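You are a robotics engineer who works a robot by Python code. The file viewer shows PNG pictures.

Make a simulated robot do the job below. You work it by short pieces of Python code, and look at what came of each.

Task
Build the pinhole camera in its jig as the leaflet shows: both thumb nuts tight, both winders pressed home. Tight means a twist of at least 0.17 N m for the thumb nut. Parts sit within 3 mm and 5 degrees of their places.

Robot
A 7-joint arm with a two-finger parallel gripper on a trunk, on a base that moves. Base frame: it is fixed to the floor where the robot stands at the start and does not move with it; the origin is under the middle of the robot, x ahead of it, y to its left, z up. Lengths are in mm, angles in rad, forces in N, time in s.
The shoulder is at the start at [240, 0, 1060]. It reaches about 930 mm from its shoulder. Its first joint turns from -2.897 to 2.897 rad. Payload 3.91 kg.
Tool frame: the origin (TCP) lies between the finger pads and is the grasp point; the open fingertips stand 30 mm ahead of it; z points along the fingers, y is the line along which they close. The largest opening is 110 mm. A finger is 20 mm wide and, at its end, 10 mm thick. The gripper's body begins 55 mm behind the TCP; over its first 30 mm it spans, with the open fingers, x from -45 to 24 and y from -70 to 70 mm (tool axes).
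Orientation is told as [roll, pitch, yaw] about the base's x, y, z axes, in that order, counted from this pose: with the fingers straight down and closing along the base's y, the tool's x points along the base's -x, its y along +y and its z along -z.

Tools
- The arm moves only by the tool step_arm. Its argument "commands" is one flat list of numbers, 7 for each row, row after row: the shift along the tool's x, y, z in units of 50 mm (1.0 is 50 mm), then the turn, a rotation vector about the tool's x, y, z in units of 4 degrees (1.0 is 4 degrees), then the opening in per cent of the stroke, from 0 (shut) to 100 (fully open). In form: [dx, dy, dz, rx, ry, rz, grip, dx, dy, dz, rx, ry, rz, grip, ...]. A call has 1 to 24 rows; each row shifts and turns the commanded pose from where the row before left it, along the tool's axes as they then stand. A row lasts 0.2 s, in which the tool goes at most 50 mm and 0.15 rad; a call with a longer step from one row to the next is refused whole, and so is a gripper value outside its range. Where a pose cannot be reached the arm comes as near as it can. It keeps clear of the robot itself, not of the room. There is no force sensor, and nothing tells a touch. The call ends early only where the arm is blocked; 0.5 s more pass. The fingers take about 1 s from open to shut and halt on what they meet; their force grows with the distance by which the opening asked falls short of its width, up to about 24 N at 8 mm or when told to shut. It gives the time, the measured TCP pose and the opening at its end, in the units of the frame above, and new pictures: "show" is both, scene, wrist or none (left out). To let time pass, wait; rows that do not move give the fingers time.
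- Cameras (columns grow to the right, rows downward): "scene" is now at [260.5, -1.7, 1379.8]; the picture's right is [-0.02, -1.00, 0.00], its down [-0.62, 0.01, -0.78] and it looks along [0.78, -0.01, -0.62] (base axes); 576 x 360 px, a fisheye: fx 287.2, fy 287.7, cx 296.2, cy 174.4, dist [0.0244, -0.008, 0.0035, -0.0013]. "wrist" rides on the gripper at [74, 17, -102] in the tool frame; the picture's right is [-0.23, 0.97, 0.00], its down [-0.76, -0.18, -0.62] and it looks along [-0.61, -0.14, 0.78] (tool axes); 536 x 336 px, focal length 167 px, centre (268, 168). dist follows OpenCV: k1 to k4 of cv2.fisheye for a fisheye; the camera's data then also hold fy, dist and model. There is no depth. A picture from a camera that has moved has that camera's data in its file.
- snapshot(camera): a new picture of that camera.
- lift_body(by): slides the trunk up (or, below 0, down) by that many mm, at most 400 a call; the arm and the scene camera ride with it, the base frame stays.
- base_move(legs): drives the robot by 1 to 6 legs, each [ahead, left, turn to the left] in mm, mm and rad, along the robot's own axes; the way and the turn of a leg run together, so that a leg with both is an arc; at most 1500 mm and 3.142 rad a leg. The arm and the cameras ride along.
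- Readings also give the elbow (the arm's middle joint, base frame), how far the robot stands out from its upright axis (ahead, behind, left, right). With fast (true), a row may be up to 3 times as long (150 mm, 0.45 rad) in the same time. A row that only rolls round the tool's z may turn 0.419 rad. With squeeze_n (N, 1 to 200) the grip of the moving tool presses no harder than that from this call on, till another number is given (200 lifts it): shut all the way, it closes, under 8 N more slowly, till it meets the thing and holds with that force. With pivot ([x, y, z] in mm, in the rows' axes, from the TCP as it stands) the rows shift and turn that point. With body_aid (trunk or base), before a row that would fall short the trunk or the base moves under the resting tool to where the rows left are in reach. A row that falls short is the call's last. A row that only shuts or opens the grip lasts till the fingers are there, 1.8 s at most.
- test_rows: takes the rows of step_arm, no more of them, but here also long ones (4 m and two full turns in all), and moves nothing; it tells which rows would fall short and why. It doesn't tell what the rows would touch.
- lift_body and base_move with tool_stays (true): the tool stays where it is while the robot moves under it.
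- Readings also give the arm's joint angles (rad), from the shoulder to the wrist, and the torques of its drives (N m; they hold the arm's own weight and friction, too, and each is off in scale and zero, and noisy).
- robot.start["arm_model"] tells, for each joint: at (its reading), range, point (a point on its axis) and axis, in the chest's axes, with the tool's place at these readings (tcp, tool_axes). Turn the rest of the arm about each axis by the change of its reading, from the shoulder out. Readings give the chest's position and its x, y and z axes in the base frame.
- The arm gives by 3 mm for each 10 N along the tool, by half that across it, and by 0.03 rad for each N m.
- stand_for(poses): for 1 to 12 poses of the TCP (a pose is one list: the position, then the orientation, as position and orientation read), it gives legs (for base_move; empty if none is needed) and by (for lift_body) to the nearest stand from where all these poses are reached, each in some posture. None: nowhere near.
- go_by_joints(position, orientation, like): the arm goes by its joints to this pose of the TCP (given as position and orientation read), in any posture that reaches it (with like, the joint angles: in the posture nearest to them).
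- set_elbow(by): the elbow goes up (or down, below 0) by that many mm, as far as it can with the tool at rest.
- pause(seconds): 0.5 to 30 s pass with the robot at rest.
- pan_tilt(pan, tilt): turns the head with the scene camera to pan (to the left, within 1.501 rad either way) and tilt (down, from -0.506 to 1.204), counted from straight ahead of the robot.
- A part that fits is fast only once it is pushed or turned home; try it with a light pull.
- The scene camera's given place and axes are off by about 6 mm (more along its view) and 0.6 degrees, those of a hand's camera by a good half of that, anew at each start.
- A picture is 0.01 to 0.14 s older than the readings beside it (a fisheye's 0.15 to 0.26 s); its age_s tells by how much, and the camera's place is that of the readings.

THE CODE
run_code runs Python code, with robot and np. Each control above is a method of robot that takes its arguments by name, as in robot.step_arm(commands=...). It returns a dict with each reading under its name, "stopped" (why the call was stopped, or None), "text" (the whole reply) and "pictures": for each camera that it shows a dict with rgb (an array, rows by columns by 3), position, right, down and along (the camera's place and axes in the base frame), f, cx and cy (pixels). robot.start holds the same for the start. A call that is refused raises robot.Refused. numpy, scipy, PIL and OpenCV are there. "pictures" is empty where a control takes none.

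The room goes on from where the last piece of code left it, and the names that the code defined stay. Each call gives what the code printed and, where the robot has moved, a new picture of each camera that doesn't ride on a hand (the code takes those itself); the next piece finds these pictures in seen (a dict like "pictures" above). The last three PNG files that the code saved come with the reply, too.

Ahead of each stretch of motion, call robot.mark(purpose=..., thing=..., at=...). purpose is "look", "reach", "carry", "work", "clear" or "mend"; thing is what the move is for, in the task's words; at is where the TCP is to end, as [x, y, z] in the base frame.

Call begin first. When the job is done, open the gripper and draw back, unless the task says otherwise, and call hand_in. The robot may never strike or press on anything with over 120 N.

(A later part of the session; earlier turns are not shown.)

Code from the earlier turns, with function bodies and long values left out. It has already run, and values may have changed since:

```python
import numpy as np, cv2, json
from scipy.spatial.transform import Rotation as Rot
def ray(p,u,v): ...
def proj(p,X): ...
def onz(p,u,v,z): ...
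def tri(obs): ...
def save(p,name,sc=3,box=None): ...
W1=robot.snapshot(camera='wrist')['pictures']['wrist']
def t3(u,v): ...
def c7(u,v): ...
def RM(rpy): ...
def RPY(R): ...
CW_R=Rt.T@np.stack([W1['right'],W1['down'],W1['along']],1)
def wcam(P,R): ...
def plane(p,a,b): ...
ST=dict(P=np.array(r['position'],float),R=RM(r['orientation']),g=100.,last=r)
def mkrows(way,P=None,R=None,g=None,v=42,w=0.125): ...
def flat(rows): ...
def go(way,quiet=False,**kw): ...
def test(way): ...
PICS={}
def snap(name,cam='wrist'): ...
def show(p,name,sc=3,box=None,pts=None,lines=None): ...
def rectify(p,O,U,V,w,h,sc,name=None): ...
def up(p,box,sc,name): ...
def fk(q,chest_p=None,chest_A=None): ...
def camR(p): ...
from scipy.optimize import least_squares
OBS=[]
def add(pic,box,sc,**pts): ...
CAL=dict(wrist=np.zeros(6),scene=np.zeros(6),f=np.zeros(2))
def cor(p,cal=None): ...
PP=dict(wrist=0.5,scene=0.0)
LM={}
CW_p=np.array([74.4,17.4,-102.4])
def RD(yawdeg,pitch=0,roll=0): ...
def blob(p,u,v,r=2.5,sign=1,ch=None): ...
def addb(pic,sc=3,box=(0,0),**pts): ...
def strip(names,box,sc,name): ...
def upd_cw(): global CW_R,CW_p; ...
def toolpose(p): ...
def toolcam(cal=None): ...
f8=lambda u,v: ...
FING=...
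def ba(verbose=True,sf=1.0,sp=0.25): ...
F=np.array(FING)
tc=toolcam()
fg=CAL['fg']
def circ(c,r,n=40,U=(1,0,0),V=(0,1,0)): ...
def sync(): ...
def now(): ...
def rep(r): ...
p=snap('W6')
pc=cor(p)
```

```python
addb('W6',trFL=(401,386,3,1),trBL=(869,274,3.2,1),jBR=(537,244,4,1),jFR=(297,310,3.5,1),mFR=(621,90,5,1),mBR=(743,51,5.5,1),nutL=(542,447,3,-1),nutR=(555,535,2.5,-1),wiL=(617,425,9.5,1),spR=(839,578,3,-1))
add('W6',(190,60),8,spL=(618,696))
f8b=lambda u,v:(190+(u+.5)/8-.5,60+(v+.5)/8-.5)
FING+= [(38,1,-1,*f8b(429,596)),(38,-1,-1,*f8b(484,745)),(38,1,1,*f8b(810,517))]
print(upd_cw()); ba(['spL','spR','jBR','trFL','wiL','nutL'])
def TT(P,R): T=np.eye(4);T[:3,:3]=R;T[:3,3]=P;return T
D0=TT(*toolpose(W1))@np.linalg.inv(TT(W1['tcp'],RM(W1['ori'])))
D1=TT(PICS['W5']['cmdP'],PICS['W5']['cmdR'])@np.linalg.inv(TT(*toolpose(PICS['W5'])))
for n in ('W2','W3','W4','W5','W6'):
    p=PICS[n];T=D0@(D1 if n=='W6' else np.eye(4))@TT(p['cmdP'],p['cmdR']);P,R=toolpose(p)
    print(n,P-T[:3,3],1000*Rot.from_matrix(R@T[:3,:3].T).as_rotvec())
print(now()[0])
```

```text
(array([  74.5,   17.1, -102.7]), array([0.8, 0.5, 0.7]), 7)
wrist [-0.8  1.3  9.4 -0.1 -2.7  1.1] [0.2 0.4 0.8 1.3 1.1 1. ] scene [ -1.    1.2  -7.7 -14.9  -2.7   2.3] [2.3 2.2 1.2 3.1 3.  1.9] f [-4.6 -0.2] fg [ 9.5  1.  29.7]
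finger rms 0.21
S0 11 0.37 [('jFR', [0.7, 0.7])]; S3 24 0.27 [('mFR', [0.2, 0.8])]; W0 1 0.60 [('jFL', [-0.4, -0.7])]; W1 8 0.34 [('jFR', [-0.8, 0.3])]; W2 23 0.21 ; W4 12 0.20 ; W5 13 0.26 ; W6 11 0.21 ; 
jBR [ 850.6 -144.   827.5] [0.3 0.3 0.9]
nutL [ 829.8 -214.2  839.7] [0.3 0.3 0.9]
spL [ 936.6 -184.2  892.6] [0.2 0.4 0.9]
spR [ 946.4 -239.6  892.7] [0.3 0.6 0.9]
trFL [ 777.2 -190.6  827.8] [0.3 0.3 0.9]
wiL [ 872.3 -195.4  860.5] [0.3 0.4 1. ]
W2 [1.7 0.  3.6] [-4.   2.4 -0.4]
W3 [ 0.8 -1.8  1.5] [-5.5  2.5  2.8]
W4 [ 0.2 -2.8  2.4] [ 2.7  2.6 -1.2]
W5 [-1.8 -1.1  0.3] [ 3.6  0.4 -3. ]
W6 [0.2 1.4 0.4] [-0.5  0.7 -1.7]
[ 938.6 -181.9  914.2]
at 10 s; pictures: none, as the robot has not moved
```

```python
from scipy.ndimage import map_coordinates, gaussian_filter1d
def edgepts(p,a,b,n=30,w=3.0,ch=None,sign=0):
    im=np.asarray(p['rgb']).astype(float); g=im.mean(2) if ch is None else im@np.array(ch,float)
    a=np.array(a,float);b=np.array(b,float);t=(b-a)/np.linalg.norm(b-a);nn=np.array([-t[1],t[0]]);out=[]
    s=np.arange(-w,w+.01,.1)
    for k in np.linspace(0,1,n):
        c=a+(b-a)*k
        pr=np.mean([map_coordinates(g,[(c[1]+j*t[1])+s*nn[1],(c[0]+j*t[0])+s*nn[0]],order=1,mode='nearest') for j in(-1,-.5,0,.5,1)],0)
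        d=gaussian_filter1d(pr,4,order=1); d=np.abs(d) if sign==0 else d*sign; i=d.argmax()
        ww=np.clip(d-0.5*d[i],0,None)*(np.abs(s-s[i])<1.3); out.append(c+nn*(ww@s)/max(ww.sum(),1e-9))
    return np.array(out)
for pic,a,b in (('W5',t3(130,8),t3(588,590)),('W4',t3(247,8),t3(257,380)),('W6',t3(1205,8),t3(1131,385)),('W1',t3(10,583),t3(1160,8))):
    q=edgepts(PICS[pic],a,b,24,3,ch=(-1,1,0) if pic!='W6' else None); c=q-q.mean(0);U,S,Vt=np.linalg.svd(c);print(pic,np.round(c@Vt[1],1).tolist())
CAL['in']=np.zeros(3)
_proj0=proj;_ray0=ray
def cor(p,cal=None):
    cal=cal or CAL; c=cal[p['cam']]; A=camR(p)
    A2=A@Rot.from_rotvec(c[3:]/1000).as_matrix(); q=dict(p); wr=p['cam']=='wrist'
    k=1+cal['f'][0 if wr else 1]/1000
    q.update(position=np.array(p['position'])+A@c[:3],right=A2[:,0],down=A2[:,1],along=A2[:,2],f=p['f']*k,fy=p.get('fy',p['f'])*k,cx=p['cx']-PP[p['cam']]+wr*cal['in'][0],cy=p['cy']-PP[p['cam']]+wr*cal['in'][1],k1=wr*cal['in'][2]/1000); return q
def proj(p,X):
    q=_proj0(p,X)
    if p.get('k1'):
        c=np.array([p['cx'],p['cy']]);d=q-c;q=c+d*(1+p['k1']*(d**2).sum(-1,keepdims=True)/p['f']**2)
    return q
def ray(p,u,v):
    if p.get('k1'):
        c=np.array([p['cx'],p['cy']]);d0=np.array([u,v])-c;d=d0
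        for _ in range(8): d=d0/(1+p['k1']*(d@d)/p['f']**2)
        u,v=c+d
    return _ray0(p,u,v)
def ba(verbose=True,sf=10.0,sp=0.25,si=(1.5,1.5,5)):
    names=sorted({o[1] for o in OBS if sum(q[1]==o[1] for q in OBS)>1}); pics=sorted({o[0] for o in OBS})
    X0=[LM[n] if n in LM else tri([(cor(PICS[o[0]]),o[2],o[3]) for o in OBS if o[1]==n])[0] for n in names]
    by={pn:[o for o in OBS if o[0]==pn and o[1] in names] for pn in pics}; F=np.array(FING)
    idx={pn:[names.index(o[1]) for o in by[pn]] for pn in pics}; uv={pn:np.array([o[2:] for o in by[pn]]) for pn in pics}
    def res(x,info=False):
        cal=dict(wrist=x[:6],scene=x[6:12],f=x[12:14]);cal['in']=x[17:20];fg=x[14:17];X=x[20:].reshape(-1,3);out=[x[:3]/3,x[3:6]/6,x[6:9]/6,x[9:12]/10,x[12:14]/sf,(fg-[10,0,30])/[.7,.6,.7],x[17:20]/si];inf={}
        e=proj(toolcam(cal),np.stack([F[:,1]*fg[0],F[:,2]*(F[:,0]/2+fg[1]),F[:,0]*0+fg[2]],1))-F[:,3:]; out.append(e.ravel()/0.4); ef=e
        for pn in pics:
            if not by[pn]: continue
            e=np.atleast_2d(proj(cor(PICS[pn],cal),X[idx[pn]]))-uv[pn]
            out.append(e.ravel()/(0.6 if pn in('S0','W0') else sp));inf[pn]=e
        return (inf,ef) if info else np.concatenate(out)
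    s=least_squares(res,np.concatenate([CAL['wrist'],CAL['scene'],CAL['f'],CAL['fg'],CAL['in'],np.ravel(X0)]),loss='soft_l1',f_scale=1.5)
    x=s.x;CAL.update(wrist=x[:6],scene=x[6:12],f=x[12:14],fg=x[14:17]);CAL['in']=x[17:20];sd=np.sqrt(np.diag(np.linalg.inv(s.jac.T@s.jac)))
    for i,n in enumerate(names): LM[n]=x[20+3*i:23+3*i]
    print('cost %.1f'%s.cost,'wrist',x[:6],sd[:6],'scene',x[6:12],sd[6:12],'f',x[12:14],sd[12:14],'fg',x[14:17],'in',x[17:20],sd[17:20])
    inf,ef=res(x,True); print('finger rms %.2f'%np.sqrt((ef**2).mean()))
    for pn,e in inf.items(): print(pn,len(e),'%.2f'%np.sqrt((e**2).mean()),[(o[1],np.round(q,1).tolist()) for o,q in zip(by[pn],e) if np.abs(q).max()>.7] or '',end='; ')
    print()
    for i,n in enumerate(names):
        if verbose is True or (verbose and n in verbose): print(n,LM[n],sd[20+3*i:23+3*i])
ba()
```

```text
W5 [-0.0, -0.1, 0.0, 0.0, 0.0, 0.0, 0.1, 0.2, -1.5, -0.1, 1.2, 0.4, 0.0, -0.0, 0.0, -0.1, -0.0, -0.0, 0.0, -0.0, -0.1, -0.0, -0.1, -0.0]
W4 [0.1, 0.2, 0.1, -0.0, -0.0, -0.1, 0.0, 0.1, -0.0, 0.1, -0.2, -0.2, -0.1, -0.1, -0.1, -0.0, -0.2, -0.1, -0.2, -0.0, 0.0, 0.1, 0.2, 0.2]
W6 [0.1, -0.0, 0.0, 0.0, 0.0, -0.1, 0.1, -0.1, 0.0, -0.1, -0.0, -0.0, 0.1, 0.1, 0.0, -0.0, -0.0, -0.1, -0.0, -0.0, 0.0, 0.0, 0.0, 0.1]
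W1 [-0.3, -0.1, -0.2, -0.1, -0.1, -0.2, 0.1, 0.3, 0.2, 0.0, 0.2, 0.4, 0.2, 0.1, 0.1, -0.2, 0.0, -0.2, -0.2, 0.1, -0.0, -0.1, -0.2, -0.0]
cost 70.5 wrist [-1.3  0.4 12.8  2.5 -0.1  2.1] [0.2 0.5 0.9 3.1 2.5 1.1] scene [ -0.   -0.5  -1.5 -17.3  -4.5   4.1] [2.3 2.1 4.6 3.1 3.  1.9] f [-17.8 -12. ] [2.9 6.6] fg [ 9.4  0.7 30.2] in [-0.1 -0.9 -1.4] [0.4 0.6 2. ]
finger rms 0.25
S0 11 0.35 [('jFR', [0.8, 0.8])]; S3 24 0.29 [('mFR', [0.3, 1.0])]; W0 1 0.87 [('jFL', [-0.6, -1.1])]; W1 8 0.20 ; W2 23 0.17 ; W4 12 0.18 ; W5 13 0.20 ; W6 11 0.12 ; 
jBL [810.1  89.3 824.8] [0.6 0.5 1.7]
jBR [ 850.4 -144.2  825.7] [0.3 0.2 0.9]
jFL [715.   73.5 826. ] [0.9 0.6 2.3]
jFR [ 755.9 -160.2  825.4] [0.4 0.3 0.9]
lFR [962.7 -93.6 826.3] [1.4 0.9 3.2]
lidSL [964.4  89.  839.9] [2.6 0.9 3.6]
lidSR [992.4 -91.3 843.6] [0.5 0.3 1.3]
lidWL [967.   58.5 842.9] [1.  0.7 1.9]
lidWR [987.6 -61.3 843.4] [1.2 0.5 2.1]
mBL [896.2  74.7 821.5] [1.5 0.7 3. ]
mBR [ 925.1 -100.7  823.7] [0.2 0.2 1.1]
mFL [859.2  68.  825. ] [0.8 0.5 2. ]
mFR [ 889.5 -106.8  825.4] [0.2 0.2 1. ]
nutL [ 829.6 -214.7  838.3] [0.3 0.3 0.9]
nutR [ 817.6 -261.9  838.5] [0.3 0.5 0.9]
pBR [975.  119.6 817.7] [3.2 1.3 4.5]
pFL [821.5 279.8 828.6] [1.2 1.6 2.6]
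pFR [854.1  96.6 826.8] [0.7 0.5 1.9]
red [928.2 204.9 861.4] [1.2 0.9 1.9]
spL [ 936.7 -184.2  892. ] [0.2 0.4 0.9]
spR [ 946.5 -240.2  891.6] [0.3 0.6 0.9]
trBL [ 961.2 -160.3  822.3] [0.4 0.4 1.4]
trFL [ 776.9 -191.   826.4] [0.3 0.3 0.9]
trFR [ 793.  -286.9  824.4] [0.4 0.6 1.1]
wiL [ 872.3 -195.8  859.2] [0.3 0.4 1. ]
wiR [ 882.4 -250.8  860.2] [1.  1.5 2.1]
at 10 s; pictures: none, as the robot has not moved
```

```python
T=D0@D1@TT(ST['P'],ST['R']); ST.update(P=T[:3,3]+[0.2,-0.6,1.2],R=T[:3,:3])
LOG=[]
_go=go
def go(way,quiet=False,**kw):
    q0=ST['last']['joint angles']; r=_go(way,quiet=True,**kw); P,R=now()
    LOG.append(dict(cP=ST['P'].copy(),cR=ST['R'].copy(),P=P,R=R,q=r['joint angles'],q0=q0,tau=r['joint torques'],rP=r['position'],rO=r['orientation'],t=r['clock']))
    if not quiet: rep(r)
    return r
def corr(P,R=None,k=1.0):
    """commanded pose that shifts the true pose onto P,R"""
    Pa,Ra=now(); d=dict(P=ST['P']+k*(np.array(P,float)-Pa))
    if R is not None: d['R']=Rot.from_rotvec(k*Rot.from_matrix(R@Ra.T).as_rotvec()).as_matrix()@ST['R']
    return d
print(ST['P'],now()[0])
go([corr([936.7,-184.2,913],RD(-80))])
```

```text
[ 938.6 -184.   915. ] [ 938.6 -181.9  914.2]
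t 10.7 pos [ 937.3 -186.   911.4] err [ 0.6  0.3 -2.4] rot err [-4.  -0.   0.5] gap 37.7 
   q [1.258, 1.663, -1.501, 1.752, -1.471, 1.623, -1.241] tau [-0.35, 16.52, 8.93, -0.71, -0.08, -0.01, 0.01]
at 11 s; pictures: scene
```

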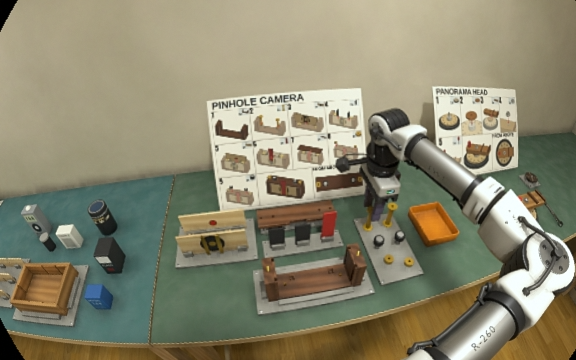

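```python
go([dict(g=0)],squeeze_n=15)
p=snap('W7'); pc=cor(p)
show(pc,'a.png',8,(190,60,370,200),lines=[proj(pc,circ(LM['spL'],13)),proj(pc,circ(LM['spL']-[0,0,65],13))])
```

```text
t 12.0 pos [ 936.8 -186.1  911.5] err [ 0.1  0.1 -2.2] rot err [ 0.3 -0.6  0.5] gap 24.1 
   q [1.258, 1.662, -1.499, 1.751, -1.468, 1.623, -1.244] tau [-0.48, 16.99, 8.89, -0.87, -0.11, -0.02, 0.04]
at 12 s; pictures: scene, a.png
```

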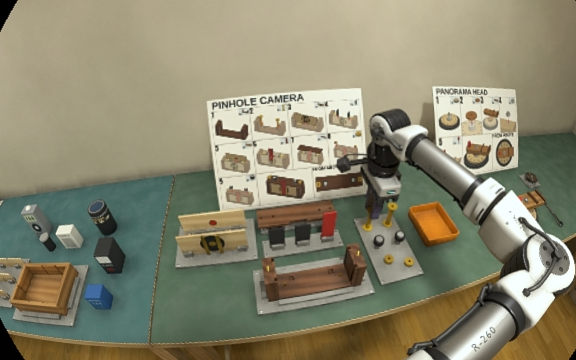

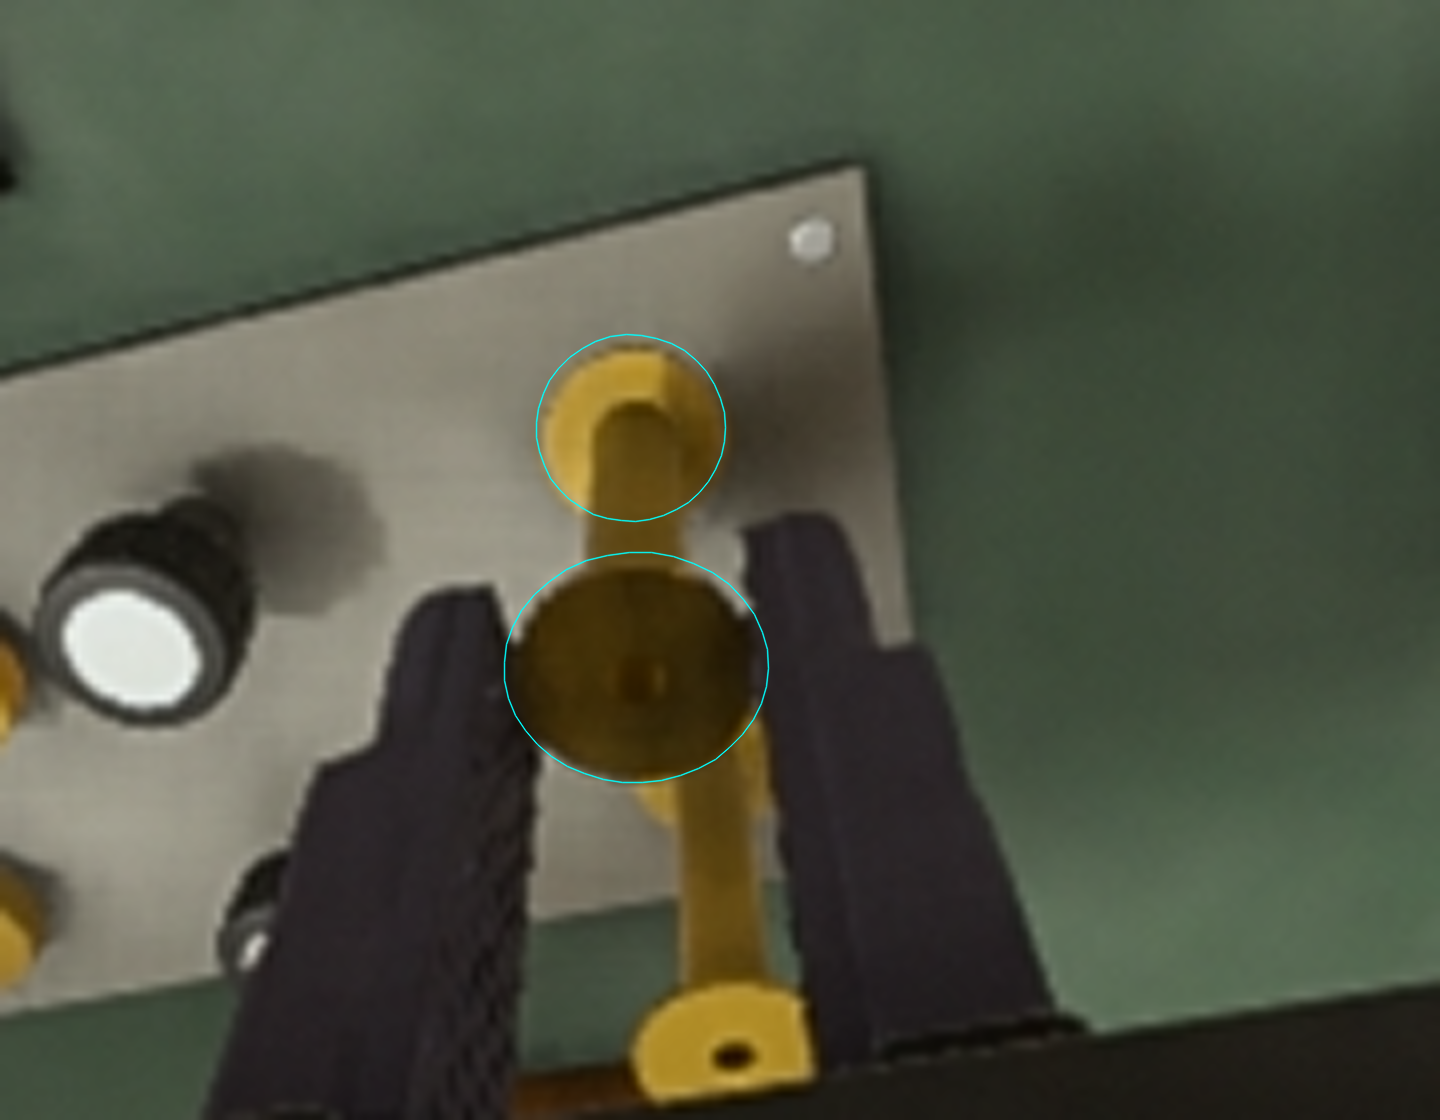

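```python
BL_={'trFL':(3,1,5.5),'trBL':(3,1,5.5),'jBR':(3,1,5.5),'jFR':(3,1,5.5),'mFR':(3,1,5.5),'mBR':(3,1,5.5),'nutL':(3,-1,5.5),'nutR':(3,-1,5.5),'spR':(3,-1,5.5),'wiL':(9,1,17.5)}
def chk(pic,names):
    p=PICS[pic];pc=cor(p);out={}
    for n in names:
        _,sg,dia=BL_.get(n,(3,1,5.5)); q=proj(pc,LM[n]); 
        if not(4<q[0]<531 and 4<q[1]<200): continue
        r=np.linalg.norm(proj(pc,circ(LM[n],dia/2,12))-q,axis=1).max()+0.6
        o=blob(p,*q,r,sg); out[n]=o; print(n,np.round(np.array(o)-q,2).tolist(),end='; ')
    print(); return out
for pic in ('W5','W6','W7'): chk(pic,BL_)
```

```text
trFL [0.23, 0.45]; trBL [0.24, 0.16]; jBR [0.0, 0.16]; jFR [0.32, 0.32]; mFR [0.03, 0.28]; mBR [-0.12, 0.25]; nutL [0.14, 0.15]; nutR [0.11, 0.02]; spR [-0.03, 0.06]; wiL [0.09, 0.07]; 
trFL [-0.05, -0.15]; trBL [-0.21, -0.11]; jBR [0.02, -0.1]; jFR [-0.23, -0.1]; mFR [0.1, -0.14]; mBR [0.11, -0.26]; nutL [0.02, -0.09]; nutR [-0.09, -0.03]; spR [-0.02, 0.0]; wiL [-0.04, -0.08]; 
trFL [1.98, 0.68]; trBL [-0.27, 1.58]; jBR [1.47, 1.57]; jFR [2.51, 1.25]; mFR [1.11, 2.88]; mBR [0.35, 2.9]; nutL [1.18, 0.4]; nutR [1.0, 0.13]; spR [-0.32, -0.08]; wiL [0.82, 0.49];
at 12 s; pictures: none, as the robot has not moved
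```

```python
for n,o in chk('W7',BL_).items(): OBS.append(('W7',n,*o))
def chain(n):
    p=PICS[n]
    if n in('W2','W3','W4','W5'): T=D0@TT(p['cmdP'],p['cmdR'])
    elif n=='W6': T=D0@D1@TT(p['cmdP'],p['cmdR'])
    else: return p['cmdP'],p['cmdR']
    return T[:3,3]+[0.2,-0.6,1.2],T[:3,:3]
for n in ('W2','W3','W4','W5','W6'): PICS[n]['cmdP'],PICS[n]['cmdR']=chain(n)
def camfrom(P,R,cal=None):
    A=R@CW_R; return cor(dict(position=np.array(P)+R@CW_p,right=A[:,0],down=A[:,1],along=A[:,2],f=166.8,cx=268.,cy=168.,cam='wrist'),cal)
def pnp(n):
    p=PICS[n];ob=[o for o in OBS if o[0]==n and o[1] in LM];X=np.array([LM[o[1]] for o in ob]);uv=np.array([o[2:] for o in ob]);P,R=p['cmdP'],p['cmdR']
    s=least_squares(lambda x:(proj(camfrom(P+x[:3],Rot.from_rotvec(x[3:]/1000).as_matrix()@R),X)-uv).ravel(),np.zeros(6))
    return s.x,np.sqrt((s.fun**2).mean())
rv=lambda A,B:1000*Rot.from_matrix(A@B.T).as_rotvec()
for n in ('W2','W4','W5','W6','W7'):
    p=PICS[n];P,R=toolpose(p);Pf,Rf=fk(p['q'])
    print(n,'pnp',*pnp(n));print('   cam ',P-p['cmdP'],rv(R,p['cmdR']));print('   read',p['tcp']-p['cmdP'],rv(RM(p['ori']),p['cmdR']));print('   fk  ',Pf-p['cmdP'],rv(Rf,p['cmdR']))
for L in LOG: print(L['P']-L['cP'],np.array(L['rP'])-L['cP'],fk(L['q'])[0]-L['cP'])
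for n in ('S2','S3','S4','S5','S6'): print(PICS[n]['position'],PICS[n]['along']*1000)
print(robot.snapshot(camera='scene')['pictures']['scene']['position'], ST['last']['text'])
```

```text
trFL [1.98, 0.68]; trBL [-0.27, 1.58]; jBR [1.47, 1.57]; jFR [2.51, 1.25]; mFR [1.11, 2.88]; mBR [0.35, 2.9]; nutL [1.18, 0.4]; nutR [1.0, 0.13]; spR [-0.32, -0.08]; wiL [0.82, 0.49]; 
W2 pnp [ 1.   1.   2.3 -4.8  0.7 -1. ] 0.15727801724918777
   cam  [1.5 0.6 2.4] [-4.   2.4 -0.4]
   read [0.5 0.1 0.7] [-3.1  3.7 -2.4]
   fk   [-0.3 -0.1  2.5] [-3.5  3.1 -0.7]
W4 pnp [-0.1 -1.9  0.5 -0.6  1.5 -0.3] 0.09008412121112155
   cam  [ 0.  -2.2  1.2] [ 2.7  2.6 -1.2]
   read [ 0.6 -1.6  0.6] [ 1.2  4.2 -1.1]
   fk   [-0.6 -1.4  1.2] [ 1.2  1.9 -0. ]
W5 pnp [-2.1  0.1 -0.7  1.3  0.3 -4.3] 0.12481801504042202
   cam  [-2.  -0.5 -0.9] [ 3.6  0.4 -3. ]
   read [-1.5  0.2 -1.2] [ 2.9 -0.8 -3.3]
   fk   [-1.8  0.9 -0.5] [ 1.8 -1.5 -2.4]
W6 pnp [ 0.   2.  -0.8 -0.6  0.7 -1.3] 0.08392148785716347
   cam  [ 0.   2.  -0.8] [-0.5  0.7 -1.7]
   read [ 0.1  1.8 -0.3] [ 0.6 -0.2  0.3]
   fk   [-0.1  1.8 -0.3] [-0.8 -1.4 -1.2]
W7 pnp [ 0.3  1.7 -0.6  1.2  1.4 -0.1] 0.09156884816731381
   cam  [ 0.1  0.1 -2.2] [ 0.3 -0.6  0.5]
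   read [-0.1  2.2 -2. ] [ 0.8 -1.1 -0.4]
   fk   [ 0.   1.8 -0.2] [ 0.4 -0.8  1.2]
[ 0.6  0.3 -2.4] [ 0.  2. -2.] [-0.1  1.3 -0.6]
[ 0.1  0.1 -2.2] [-0.1  2.2 -2. ] [ 0.   1.8 -0.2]
[ 480.7    0.2 1379.2] [ 782.2  -10.5 -622.9]
[ 480.7    0.2 1379.2] [ 782.2  -10.5 -623. ]
[ 480.8    0.2 1379.2] [ 782.1  -10.5 -623. ]
[ 480.8    0.3 1379.2] [ 782.1  -10.5 -623. ]
[ 480.6    0.2 1379.3] [ 782.3  -10.5 -622.9]
[ 480.8    0.2 1379.2] clock: 12.0
position: [936.6, -184.0, 911.8]
orientation: [0.002, 0.001, -1.395]
finger_gap: 24.1
joint angles: [1.258, 1.662, -1.499, 1.751, -1.468, 1.623, -1.244]
joint torques: [-0.48, 16.99, 8.89, -0.87, -0.11, -0.02, 0.04]
elbow: [605.8, -328.8, 1093.5]
joints allow a turn about the tool's z of: [4.363, -1.745]
trunk travel left (down, up): [-575.0, 107.0]
robot x, y, heading: [223.3, 2.0, 0.008]
stands out: [775.0, 340.0, 340.0, 397.0]
chest position: [359.5, 1.2, 1060.3]
chest axes: [[1.0, 0.0053, 0.0], [-0.0053, 1.0, 0.0], [0.0, 0.0, 1.0]]
head pan, tilt: [-0.019, 0.672]
at 12 s; pictures: none, as the robot has not moved
```

```python
CW_p=np.array([74.3,17.1,-102.3])
def fuse(p):
    Ps=[toolpose(p)[0],p['tcp']];Rs=[toolpose(p)[1],RM(p['ori'])];w=[1,1]
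    if 'q' in p: Pf,Rf=fk(p['q'],np.array([359.4,1.2,1060.3]),[[1,.0053,0],[-.0053,1,0],[0,0,1]]);Ps.append(Pf);Rs.append(Rf);w.append(2)
    return np.average(Ps,0,w),Rot.from_matrix(Rs).mean(w).as_matrix()
def now():
    p=dict(robot.snapshot(camera='wrist')['pictures']['wrist']);r=ST['last'];p.update(tcp=np.array(r['position']),ori=r['orientation'],q=r['joint angles']);return fuse(p)
def tp(n):
    p=PICS[n]
    if 'P0' not in p: p['P0'],p['R0']=fuse(p); p['d']=np.zeros(6)
    return p['P0']+p['d'][:3],Rot.from_rotvec(p['d'][3:]/1000).as_matrix()@p['R0']
def C(n,cal=None,d=None):
    p=PICS[n]
    if p['cam']=='scene':
        q=dict(p)
        if n not in('S0','S1'): q.update({k:PICS['S3'][k] for k in('position','right','down','along')})
        return cor(q,cal)
    tp(n); d=p['d'] if d is None else d
    c=camfrom(p['P0']+d[:3],Rot.from_rotvec(d[3:]/1000).as_matrix()@p['R0'],cal); c['rgb']=p['rgb']; return c
def ba(verbose=True,sf=(5,5),sp=0.2,si=(1,1,1),it=6):
    names=sorted({o[1] for o in OBS if sum(q[1]==o[1] for q in OBS)>1}); pics=sorted({o[0] for o in OBS if o[1] in names})
    X0=[LM[n] if n in LM else tri([(C(o[0]),o[2],o[3]) for o in OBS if o[1]==n])[0] for n in names]
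    by={pn:[o for o in OBS if o[0]==pn and o[1] in names] for pn in pics}; F=np.array(FING)
    idx={pn:np.array([names.index(o[1]) for o in by[pn]]) for pn in pics}; uv={pn:np.array([o[2:] for o in by[pn]]) for pn in pics}
    wp=[pn for pn in pics if PICS[pn]['cam']=='wrist']; [tp(n) for n in wp]; G=20; nl=3*len(names)
    x=np.concatenate([CAL['wrist'],CAL['scene'],CAL['f'],CAL['fg'],CAL['in'],np.ravel(X0)]+[PICS[n]['d'] for n in wp])
    mu=np.zeros(len(x));mu[14:17]=[10,0,30]
    sg=np.concatenate([[3]*3,[6]*3,[6]*3,[10]*3,sf,[.7,.7,.7],si,[1e4]*nl]+[[2]*3+[3]*3 if n in('W0','W1') else [.5]*3+[1]*3 for n in wp]); mu[G:G+nl]=x[G:G+nl]
    rl=np.concatenate([[-1]*(2*len(F))]+[np.repeat(idx[pn],2) for pn in pics]); rp=np.concatenate([[-1]*(2*len(F))]+[[wp.index(pn) if pn in wp else -1]*(2*len(idx[pn])) for pn in pics])
    so=np.concatenate([[.4]*(2*len(F))]+[[.6 if pn in('S0','W0') else (.3 if pn[0]=='S' or pn=='W1' else sp)]*(2*len(idx[pn])) for pn in pics])
    def res(x):
        cal={'wrist':x[:6],'scene':x[6:12],'f':x[12:14],'in':x[17:20]};fg=x[14:17];X=x[G:G+nl].reshape(-1,3);D=x[G+nl:].reshape(-1,6)
        out=[(proj(toolcam(cal),np.stack([F[:,1]*fg[0],F[:,2]*(F[:,0]/2+fg[1]),F[:,0]*0+fg[2]],1))-F[:,3:]).ravel()]
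        for pn in pics: out.append((np.atleast_2d(proj(C(pn,cal,D[wp.index(pn)] if pn in wp else None),X[idx[pn]]))-uv[pn]).ravel())
        return np.concatenate(out)
    for _ in range(it):
        r0=res(x);J=np.zeros((len(r0),len(x)));h=1e-3;ar=np.arange(len(r0))
        for i in range(G): y=x.copy();y[i]+=h;J[:,i]=(res(y)-r0)/h
        for k in range(3): y=x.copy();y[G+k:G+nl:3]+=h;m=rl>=0;J[ar[m],G+3*rl[m]+k]=((res(y)-r0)/h)[m]
        for k in range(6): y=x.copy();y[G+nl+k::6]+=h;m=rp>=0;J[ar[m],G+nl+6*rp[m]+k]=((res(y)-r0)/h)[m]
        w=1/so**2/np.sqrt(1+(r0/so/1.5)**2);H=J.T@(J*w[:,None])+np.diag(1/sg**2);x=x-np.linalg.solve(H,J.T@(w*r0)+(x-mu)/sg**2)
    sd=np.sqrt(np.diag(np.linalg.inv(H)));r0=res(x)
    CAL.update({'wrist':x[:6],'scene':x[6:12],'f':x[12:14],'fg':x[14:17],'in':x[17:20]})
    for i,n in enumerate(names): LM[n]=x[G+3*i:G+3+3*i]
    for i,n in enumerate(wp): PICS[n]['d']=x[G+nl+6*i:G+nl+6*i+6]
    print('wrist',x[:6],sd[:6],'scene',x[6:12],'f',x[12:14],sd[12:14],'fg',x[14:17],'in',x[17:20],'finger rms %.2f'%r0[:2*len(F)].std())
    k=2*len(F)
    for pn in pics:
        e=r0[k:k+2*len(idx[pn])].reshape(-1,2);k+=e.size; bad=[(o[1],np.round(q,1).tolist()) for o,q in zip(by[pn],e) if np.abs(q).max()>.7]
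        if verbose is True or bad or pn in pics[-2:]: print(pn,len(e),'%.2f'%np.sqrt((e**2).mean()),bad or '',PICS[pn].get('d',''),end='; ')
    print()
    for i,n in enumerate(names):
        if verbose is True or (verbose and n in verbose): print(n,LM[n],sd[G+3*i:G+3+3*i])
FING+=[(24.1,1,-1,*f8b(493,586)),(24.1,1,1,*f8b(741,528))]
OBS[:]=[o for o in OBS if not(o[0]=='S3' and o[1]=='mFR')]
ba()
```

```text
wrist [-1.   0.4  8.4 -4.8 -2.8  0.1] [0.4 0.5 1.  2.6 2.5 1.7] scene [  0.6   2.4  -4.1 -11.7  -4.1   3.3] f [-1.8 -3.2] [3.3 4.2] fg [ 9.6  1.1 29.8] in [-0.2 -0.2  0.4] finger rms 0.19
S0 11 0.33 [('jFR', [0.8, 0.5])] ; S3 23 0.30 [('wiL', [0.0, 1.0]), ('wiR', [-0.3, 0.8])] ; W0 1 0.29  [-1.  -0.8 -0.7 -0.4  1.  -0.6]; W1 8 0.21  [-0.4 -1.1  0.   0.2  0.3 -1.4]; W2 23 0.11  [ 0.3  0.1  0.4 -0.  -0.3  0.2]; W4 12 0.08  [ 0.  -0.1 -0.4 -0.3  0.1  0.4]; W5 13 0.12  [-0.2  0.2  0.2  0.1 -0.2 -0.6]; W6 11 0.08  [-0.1 -0.1 -0.5 -0.  -0.3  0.1]; W7 10 0.06  [ 0.1  0.1  0.3  0.1  0.2 -0.1]; 
jBL [810.8  87.6 827.8] [0.8 0.7 2. ]
jBR [ 851.  -144.1  828.2] [0.4 0.4 1.1]
jFL [716.9  71.7 827.2] [1.3 0.8 2.5]
jFR [ 757.2 -160.3  827.9] [0.6 0.4 1.1]
lFR [962.  -93.7 829.6] [1.2 0.8 2.8]
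lidSL [963.3  86.8 843.5] [2.6 1.  3.7]
lidSR [991.4 -91.1 847.2] [0.6 0.5 1.5]
lidWL [966.   56.7 846.2] [0.9 0.7 2. ]
lidWR [986.  -61.6 847.5] [1.1 0.6 2.2]
mBL [896.2  72.9 824.6] [1.6 0.9 3.4]
mBR [ 925.  -100.8  827.1] [0.3 0.4 1.3]
mFL [859.5  66.2 827.9] [1.  0.7 2.3]
mFR [ 889.5 -106.9  827.6] [0.3 0.4 1.1]
nutL [ 830.2 -214.2  840.5] [0.4 0.5 1.1]
nutR [ 818.5 -261.1  841. ] [0.5 0.6 1.1]
pBR [973.9 116.8 821.6] [3.3 1.5 4.9]
pFL [822.7 276.3 830.2] [1.2 1.9 2.7]
pFR [854.3  94.6 829.7] [0.9 0.8 2.1]
red [927.7 201.7 863.9] [1.5 1.3 2.3]
spL [ 936.5 -183.5  893.9] [0.3 0.6 1.1]
spR [ 946.3 -239.3  893.4] [0.4 0.8 1.1]
trBL [ 960.6 -159.7  826.2] [0.4 0.5 1.6]
trFL [ 778.  -190.9  828.6] [0.5 0.5 1.1]
trFR [ 794.1 -285.4  827.4] [0.6 0.8 1.2]
wiL [ 872.3 -195.4  860.8] [0.4 0.5 1.1]
wiR [ 882.2 -249.4  862.6] [0.9 1.6 2. ]
at 12 s; pictures: none, as the robot has not moved
```

```python
def px(box,sc,u,v): return (box[0]+(u+.5)/sc-.5,box[1]+(v+.5)/sc-.5)
print('pinL',tri([(C('W2'),*px((190,0),7,519,14)),(C('S3'),*px((165,90),6,718,1163))]))
print('pinR',tri([(C('W2'),*px((40,0),8,1157,190)),(C('S3'),*px((165,90),6,1052,1105)),(C('W5'),*px((80,0),10,615,390)),(C('W6'),*t3(203,54))]))
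print('studR',tri([(C('W2'),*px((40,0),8,828,322)),(C('S3'),*px((165,90),6,1162,968)),(C('W5'),*px((80,0),10,345,825)),(C('W4'),*t3(413,103))]))
print('wall outer back',tri([(C('W2'),*px((40,0),8,943,531)),(C('W5'),*px((80,0),10,788,826)),(C('W4'),*t3(519,182)),(C('W6'),*t3(231,261))]))
print('wall outer front',tri([(C('W2'),*px((40,0),8,660,70)),(C('W5'),*px((80,0),10,290,975)),(C('W4'),*t3(327,59))]))
P7,R7=tp('W7'); print('spool top in tool',R7.T@(LM['spL']-P7))
robot.mark(purpose='carry',thing='spool',at=[772,22,925])
Pc=ST['P'].copy()
go([dict(P=Pc+[0,0,20],v=20),dict(P=Pc+[0,0,60]),dict(P=[905,-150,1020]),dict(P=[835,-60,1030])]); snap('W8')
go([dict(P=[772,22,1022])]); snap('W9'); snap('S9','scene')
show(PICS['W8'],'a.png');show(PICS['W9'],'b.png')
```

```text
pinL (array([774.2,  23.3, 844.3]), [array([ 0.3, -0. ]), array([ 0.2, -0. ])])
pinR (array([794.2, -95. , 845.2]), [array([-0.2, -0.2]), array([-0., -0.]), array([ 0.1, -0.2]), array([0. , 0.1])])
studR (array([ 799.4, -124.1,  919.9]), [array([-0.3,  0.6]), array([0. , 0.2]), array([-0.1, -0.5]), array([-0.2, -0.4])])
wall outer back (array([ 830.4, -128.8,  906.4]), [array([-0.6, -0.1]), array([ 0.5, -0.5]), array([-0.5,  0.2]), array([-0.6, -1.5])])
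wall outer front (array([ 772.4, -139.4,  904.9]), [array([-0.6, -0.1]), array([ 0.1, -0.3]), array([ 0.1, -0.2])])
spool top in tool [ 1.2 -0.  19.1]
t 13.9 pos [ 836.5  -62.9 1028.8] err [ 1.5 -2.9 -1.2] rot err [-0.7 -0.8  0.1] gap 24.4 
   q [1.292, 1.845, -1.229, 2.1, -1.161, 1.712, -0.857] tau [-0.97, 12.47, 7.29, -3.12, -0.02, 0.07, -0.01]
t 14.9 pos [ 769.6   20.3 1020.9] err [-2.4 -1.7 -1.1] rot err [ 1.5 -0.1  1.3] gap 24.4 
   q [1.216, 1.899, -1.166, 2.321, -1.058, 1.621, -0.557] tau [-0.2, 10.72, 6.12, -3.92, -0.03, 0.08, 0.02]
at 15 s; pictures: scene, a.png, b.png
```

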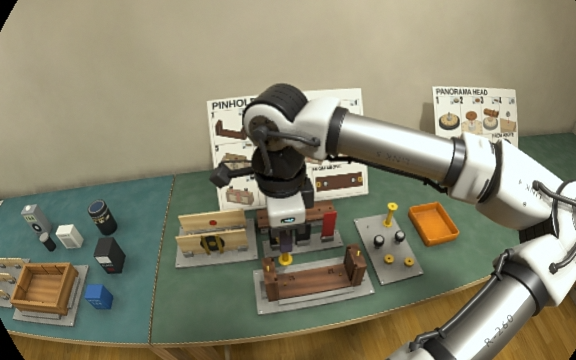

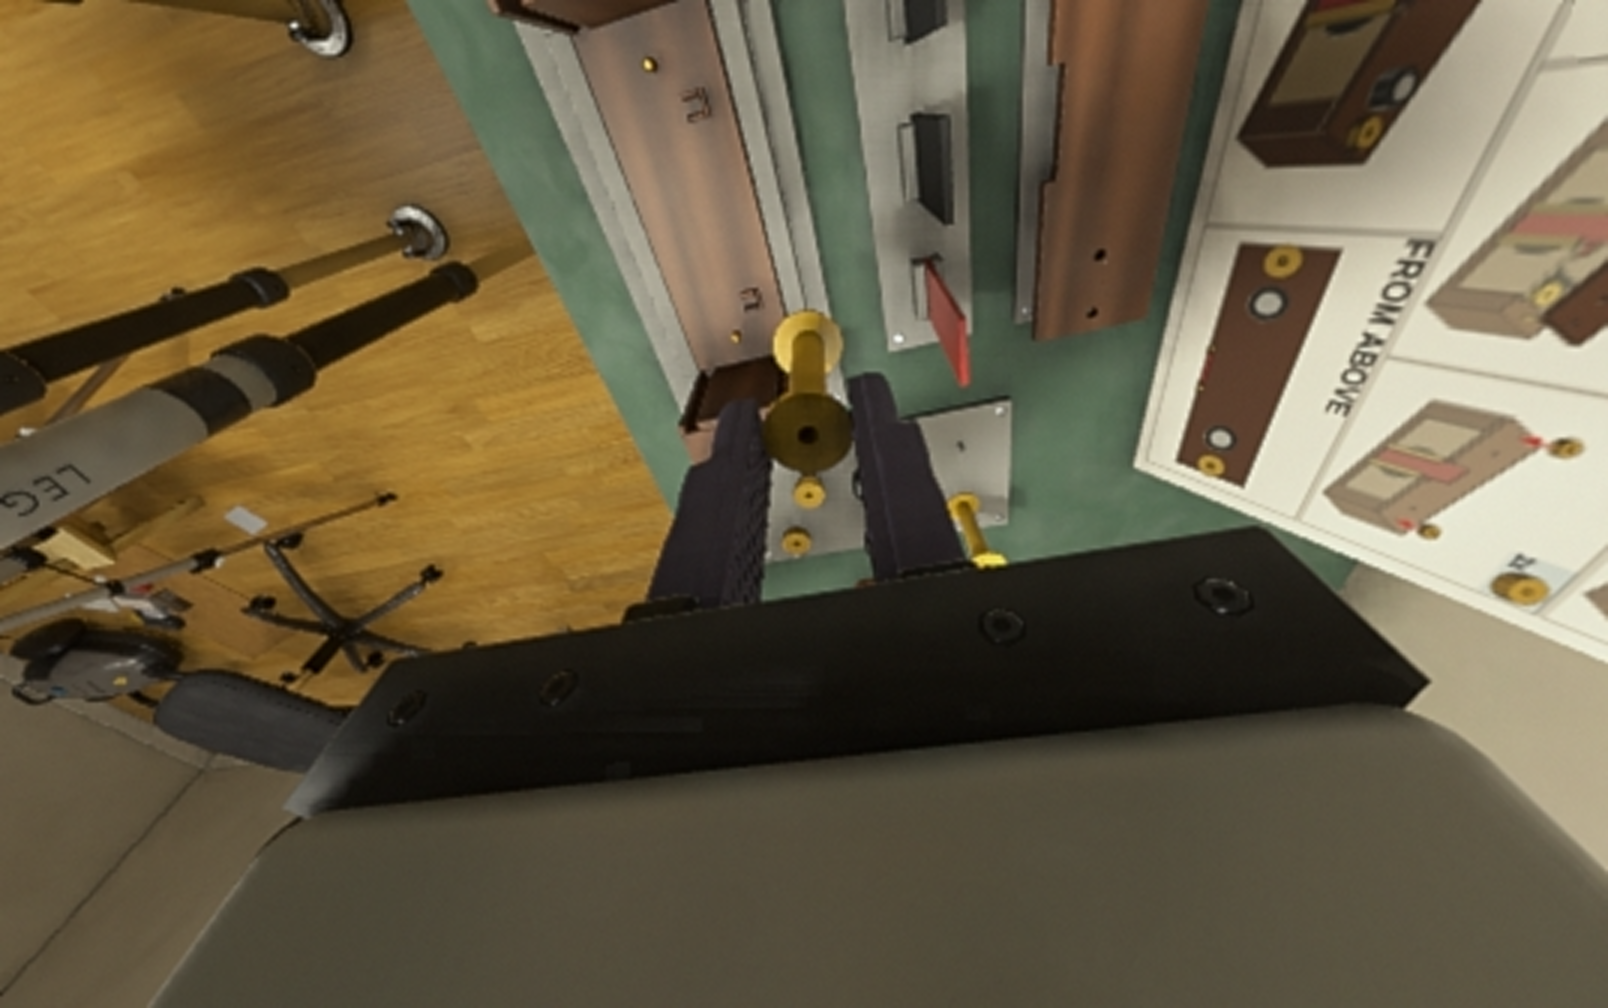

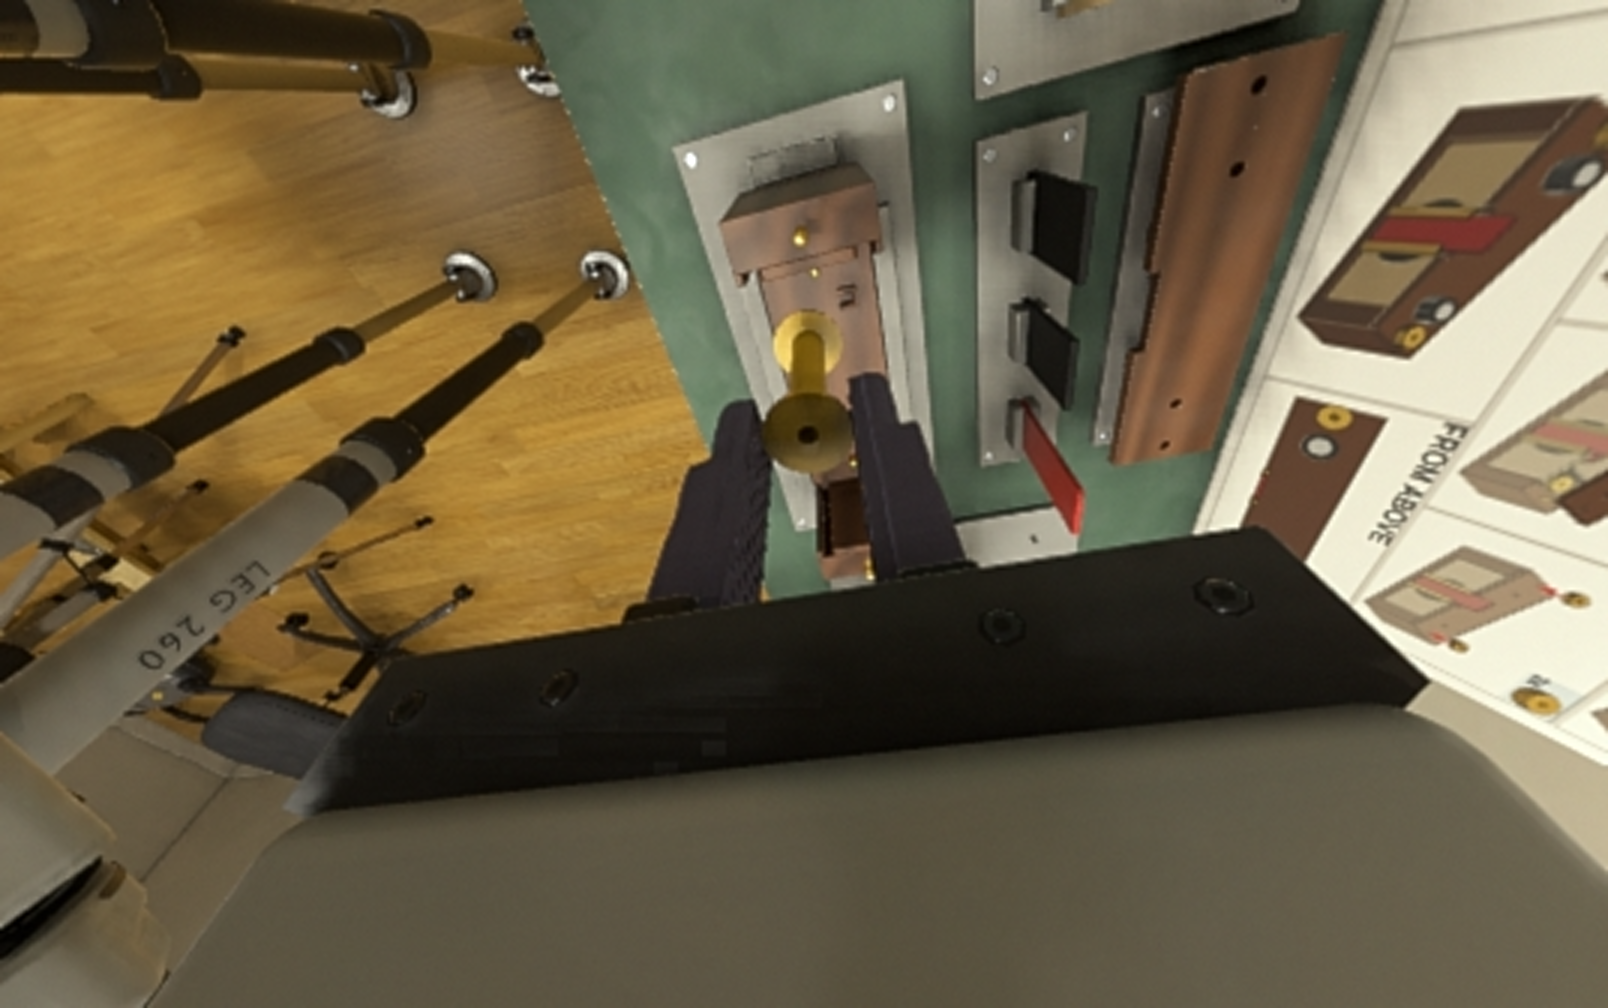

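```python
SG={k:1 for k in LM}; SG.update({k:-1 for k in('nutL','nutR','spL','spR','lidSL','lidSR','lidWL','lidWR')})
DIA={k:6 for k in LM}; DIA.update(wiL=17.5,wiR=17.5,lidWL=6,lidWR=6,red=16)
def auto(pic,names,tol=2.0):
    pc=C(pic);p=PICS[pic];got=[]
    for n in names:
        q=proj(pc,LM[n])
        if not(3<q[0]<532 and 3<q[1]<230): continue
        r=max(1.8,np.linalg.norm(proj(pc,circ(LM[n],DIA.get(n,6)/2,12))-q,axis=1).max()+0.6)
        o=blob(p,*q,r,SG.get(n,1)); d=np.array(o)-q; got.append((n,np.round(d,1).tolist()))
        if np.hypot(*d)<tol: OBS[:]=[x for x in OBS if not(x[0]==pic and x[1]==n)]; OBS.append((pic,n,*o))
    print(pic,got)
auto('W8',['mFR','lFR','lidSR','lidWR','trBL','nutL','nutR'])
auto('W9',['jFL','jBL','jFR','pFR','mFL','mBL','mFR','lFR','lidSL','lidWL','lidWR','lidSR'])
addb('W9',lFL=(1157,111,2.3,1)); addb('W2',7,(190,0),lFL=(718,720,2.3,1))
ba()
show(PICS['W9'],'a.png',12,(220,20,320,120)); show(PICS['W8'],'b.png',10,(155,0,295,160))
```

```text
W8 [('mFR', [0.3, 0.0]), ('lFR', [-0.3, -0.0]), ('lidSR', [0.2, 0.0]), ('lidWR', [0.2, -0.0]), ('trBL', [-0.2, 0.2]), ('nutL', [0.2, -0.1]), ('nutR', [0.3, -0.1])]
W9 [('jFL', [-0.2, -0.3]), ('jBL', [-0.4, -0.5]), ('jFR', [-0.2, -0.3]), ('pFR', [-0.9, 0.1]), ('mFL', [-0.4, -0.2]), ('mBL', [-1.0, 1.1]), ('mFR', [-0.0, -0.4]), ('lFR', [-0.3, -0.4]), ('lidSL', [-0.7, 0.7]), ('lidWL', [0.2, 0.1]), ('lidWR', [-0.1, -0.4]), ('lidSR', [0.0, -0.3])]
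wrist [-1.   0.3  8.5 -3.9 -1.8  0.7] [0.3 0.5 0.9 2.3 1.7 1.3] scene [  1.3   2.9  -4.7 -10.5  -4.8   4.9] f [-2.8 -2.8] [2.5 4.1] fg [ 9.6  1.1 29.8] in [-0.  -0.5  0.5] finger rms 0.19
S0 11 0.35 [('jFR', [0.8, 0.7])] ; S3 23 0.31 [('wiL', [0.0, 1.0]), ('wiR', [-0.3, 0.8])] ; W0 1 0.28  [-1.  -0.7 -0.7 -0.3  1.  -0.5]; W1 8 0.23  [-0.2 -1.2 -0.2  0.4  0.2 -2. ]; W2 24 0.14  [ 0.2  0.2  0.4 -0.1 -0.3  0.5]; W4 12 0.08  [ 0.1 -0.  -0.3 -0.2  0.1  0.4]; W5 13 0.12  [-0.2  0.2  0.1  0.2 -0.3 -0.7]; W6 11 0.07  [-0.1 -0.1 -0.5  0.  -0.3 -0. ]; W7 10 0.05  [ 0.1  0.1  0.3  0.1  0.2 -0.1]; W8 7 0.11  [-0.2  0.2  0.1  0.1  0.1 -0. ]; W9 13 0.06  [ 0.2 -0.3 -0.  -0.3 -0.  -0. ]; 
jBL [810.5  87.8 828.4] [0.5 0.5 1.6]
jBR [ 851.  -144.1  828.1] [0.3 0.4 1. ]
jFL [717.   71.8 827.5] [0.5 0.5 1.3]
jFR [ 757.2 -160.3  827.7] [0.5 0.4 1. ]
lFL [930.1  78.6 831.3] [1.4 0.5 2.6]
lFR [962.1 -93.8 829.1] [0.7 0.6 1.6]
lidSL [960.6  86.  847.4] [1.4 0.5 2.2]
lidSR [991.6 -91.1 847.4] [0.4 0.4 1.1]
lidWL [965.5  56.6 847.9] [0.6 0.4 1.3]
lidWR [986.3 -61.5 847.4] [0.7 0.5 1.4]
mBL [893.2  71.8 830.6] [0.9 0.4 2. ]
mBR [ 925.1 -100.7  827.1] [0.3 0.4 1.2]
mFL [858.9  66.2 829.1] [0.6 0.4 1.7]
mFR [ 889.6 -106.9  827.6] [0.3 0.3 1. ]
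nutL [ 830.2 -214.2  840.5] [0.4 0.5 1. ]
nutR [ 818.5 -261.1  841. ] [0.4 0.6 1. ]
pBR [972.4 116.4 824.1] [3.2 1.4 4.6]
pFL [822.  275.5 832.2] [0.9 1.6 2.3]
pFR [853.2  94.3 831.7] [0.6 0.5 1.7]
red [926.8 201.2 865.6] [1.2 1.  2. ]
spL [ 936.6 -183.4  894. ] [0.3 0.5 1. ]
spR [ 946.3 -239.3  893.5] [0.4 0.7 1. ]
trBL [ 960.5 -159.7  826.4] [0.4 0.5 1.3]
trFL [ 777.9 -190.9  828.5] [0.4 0.4 1. ]
trFR [ 794.1 -285.3  827.3] [0.5 0.8 1.2]
wiL [ 872.3 -195.4  860.8] [0.3 0.5 1. ]
wiR [ 882.2 -249.5  862.4] [0.9 1.5 2. ]
at 15 s; pictures: a.png, b.png
```

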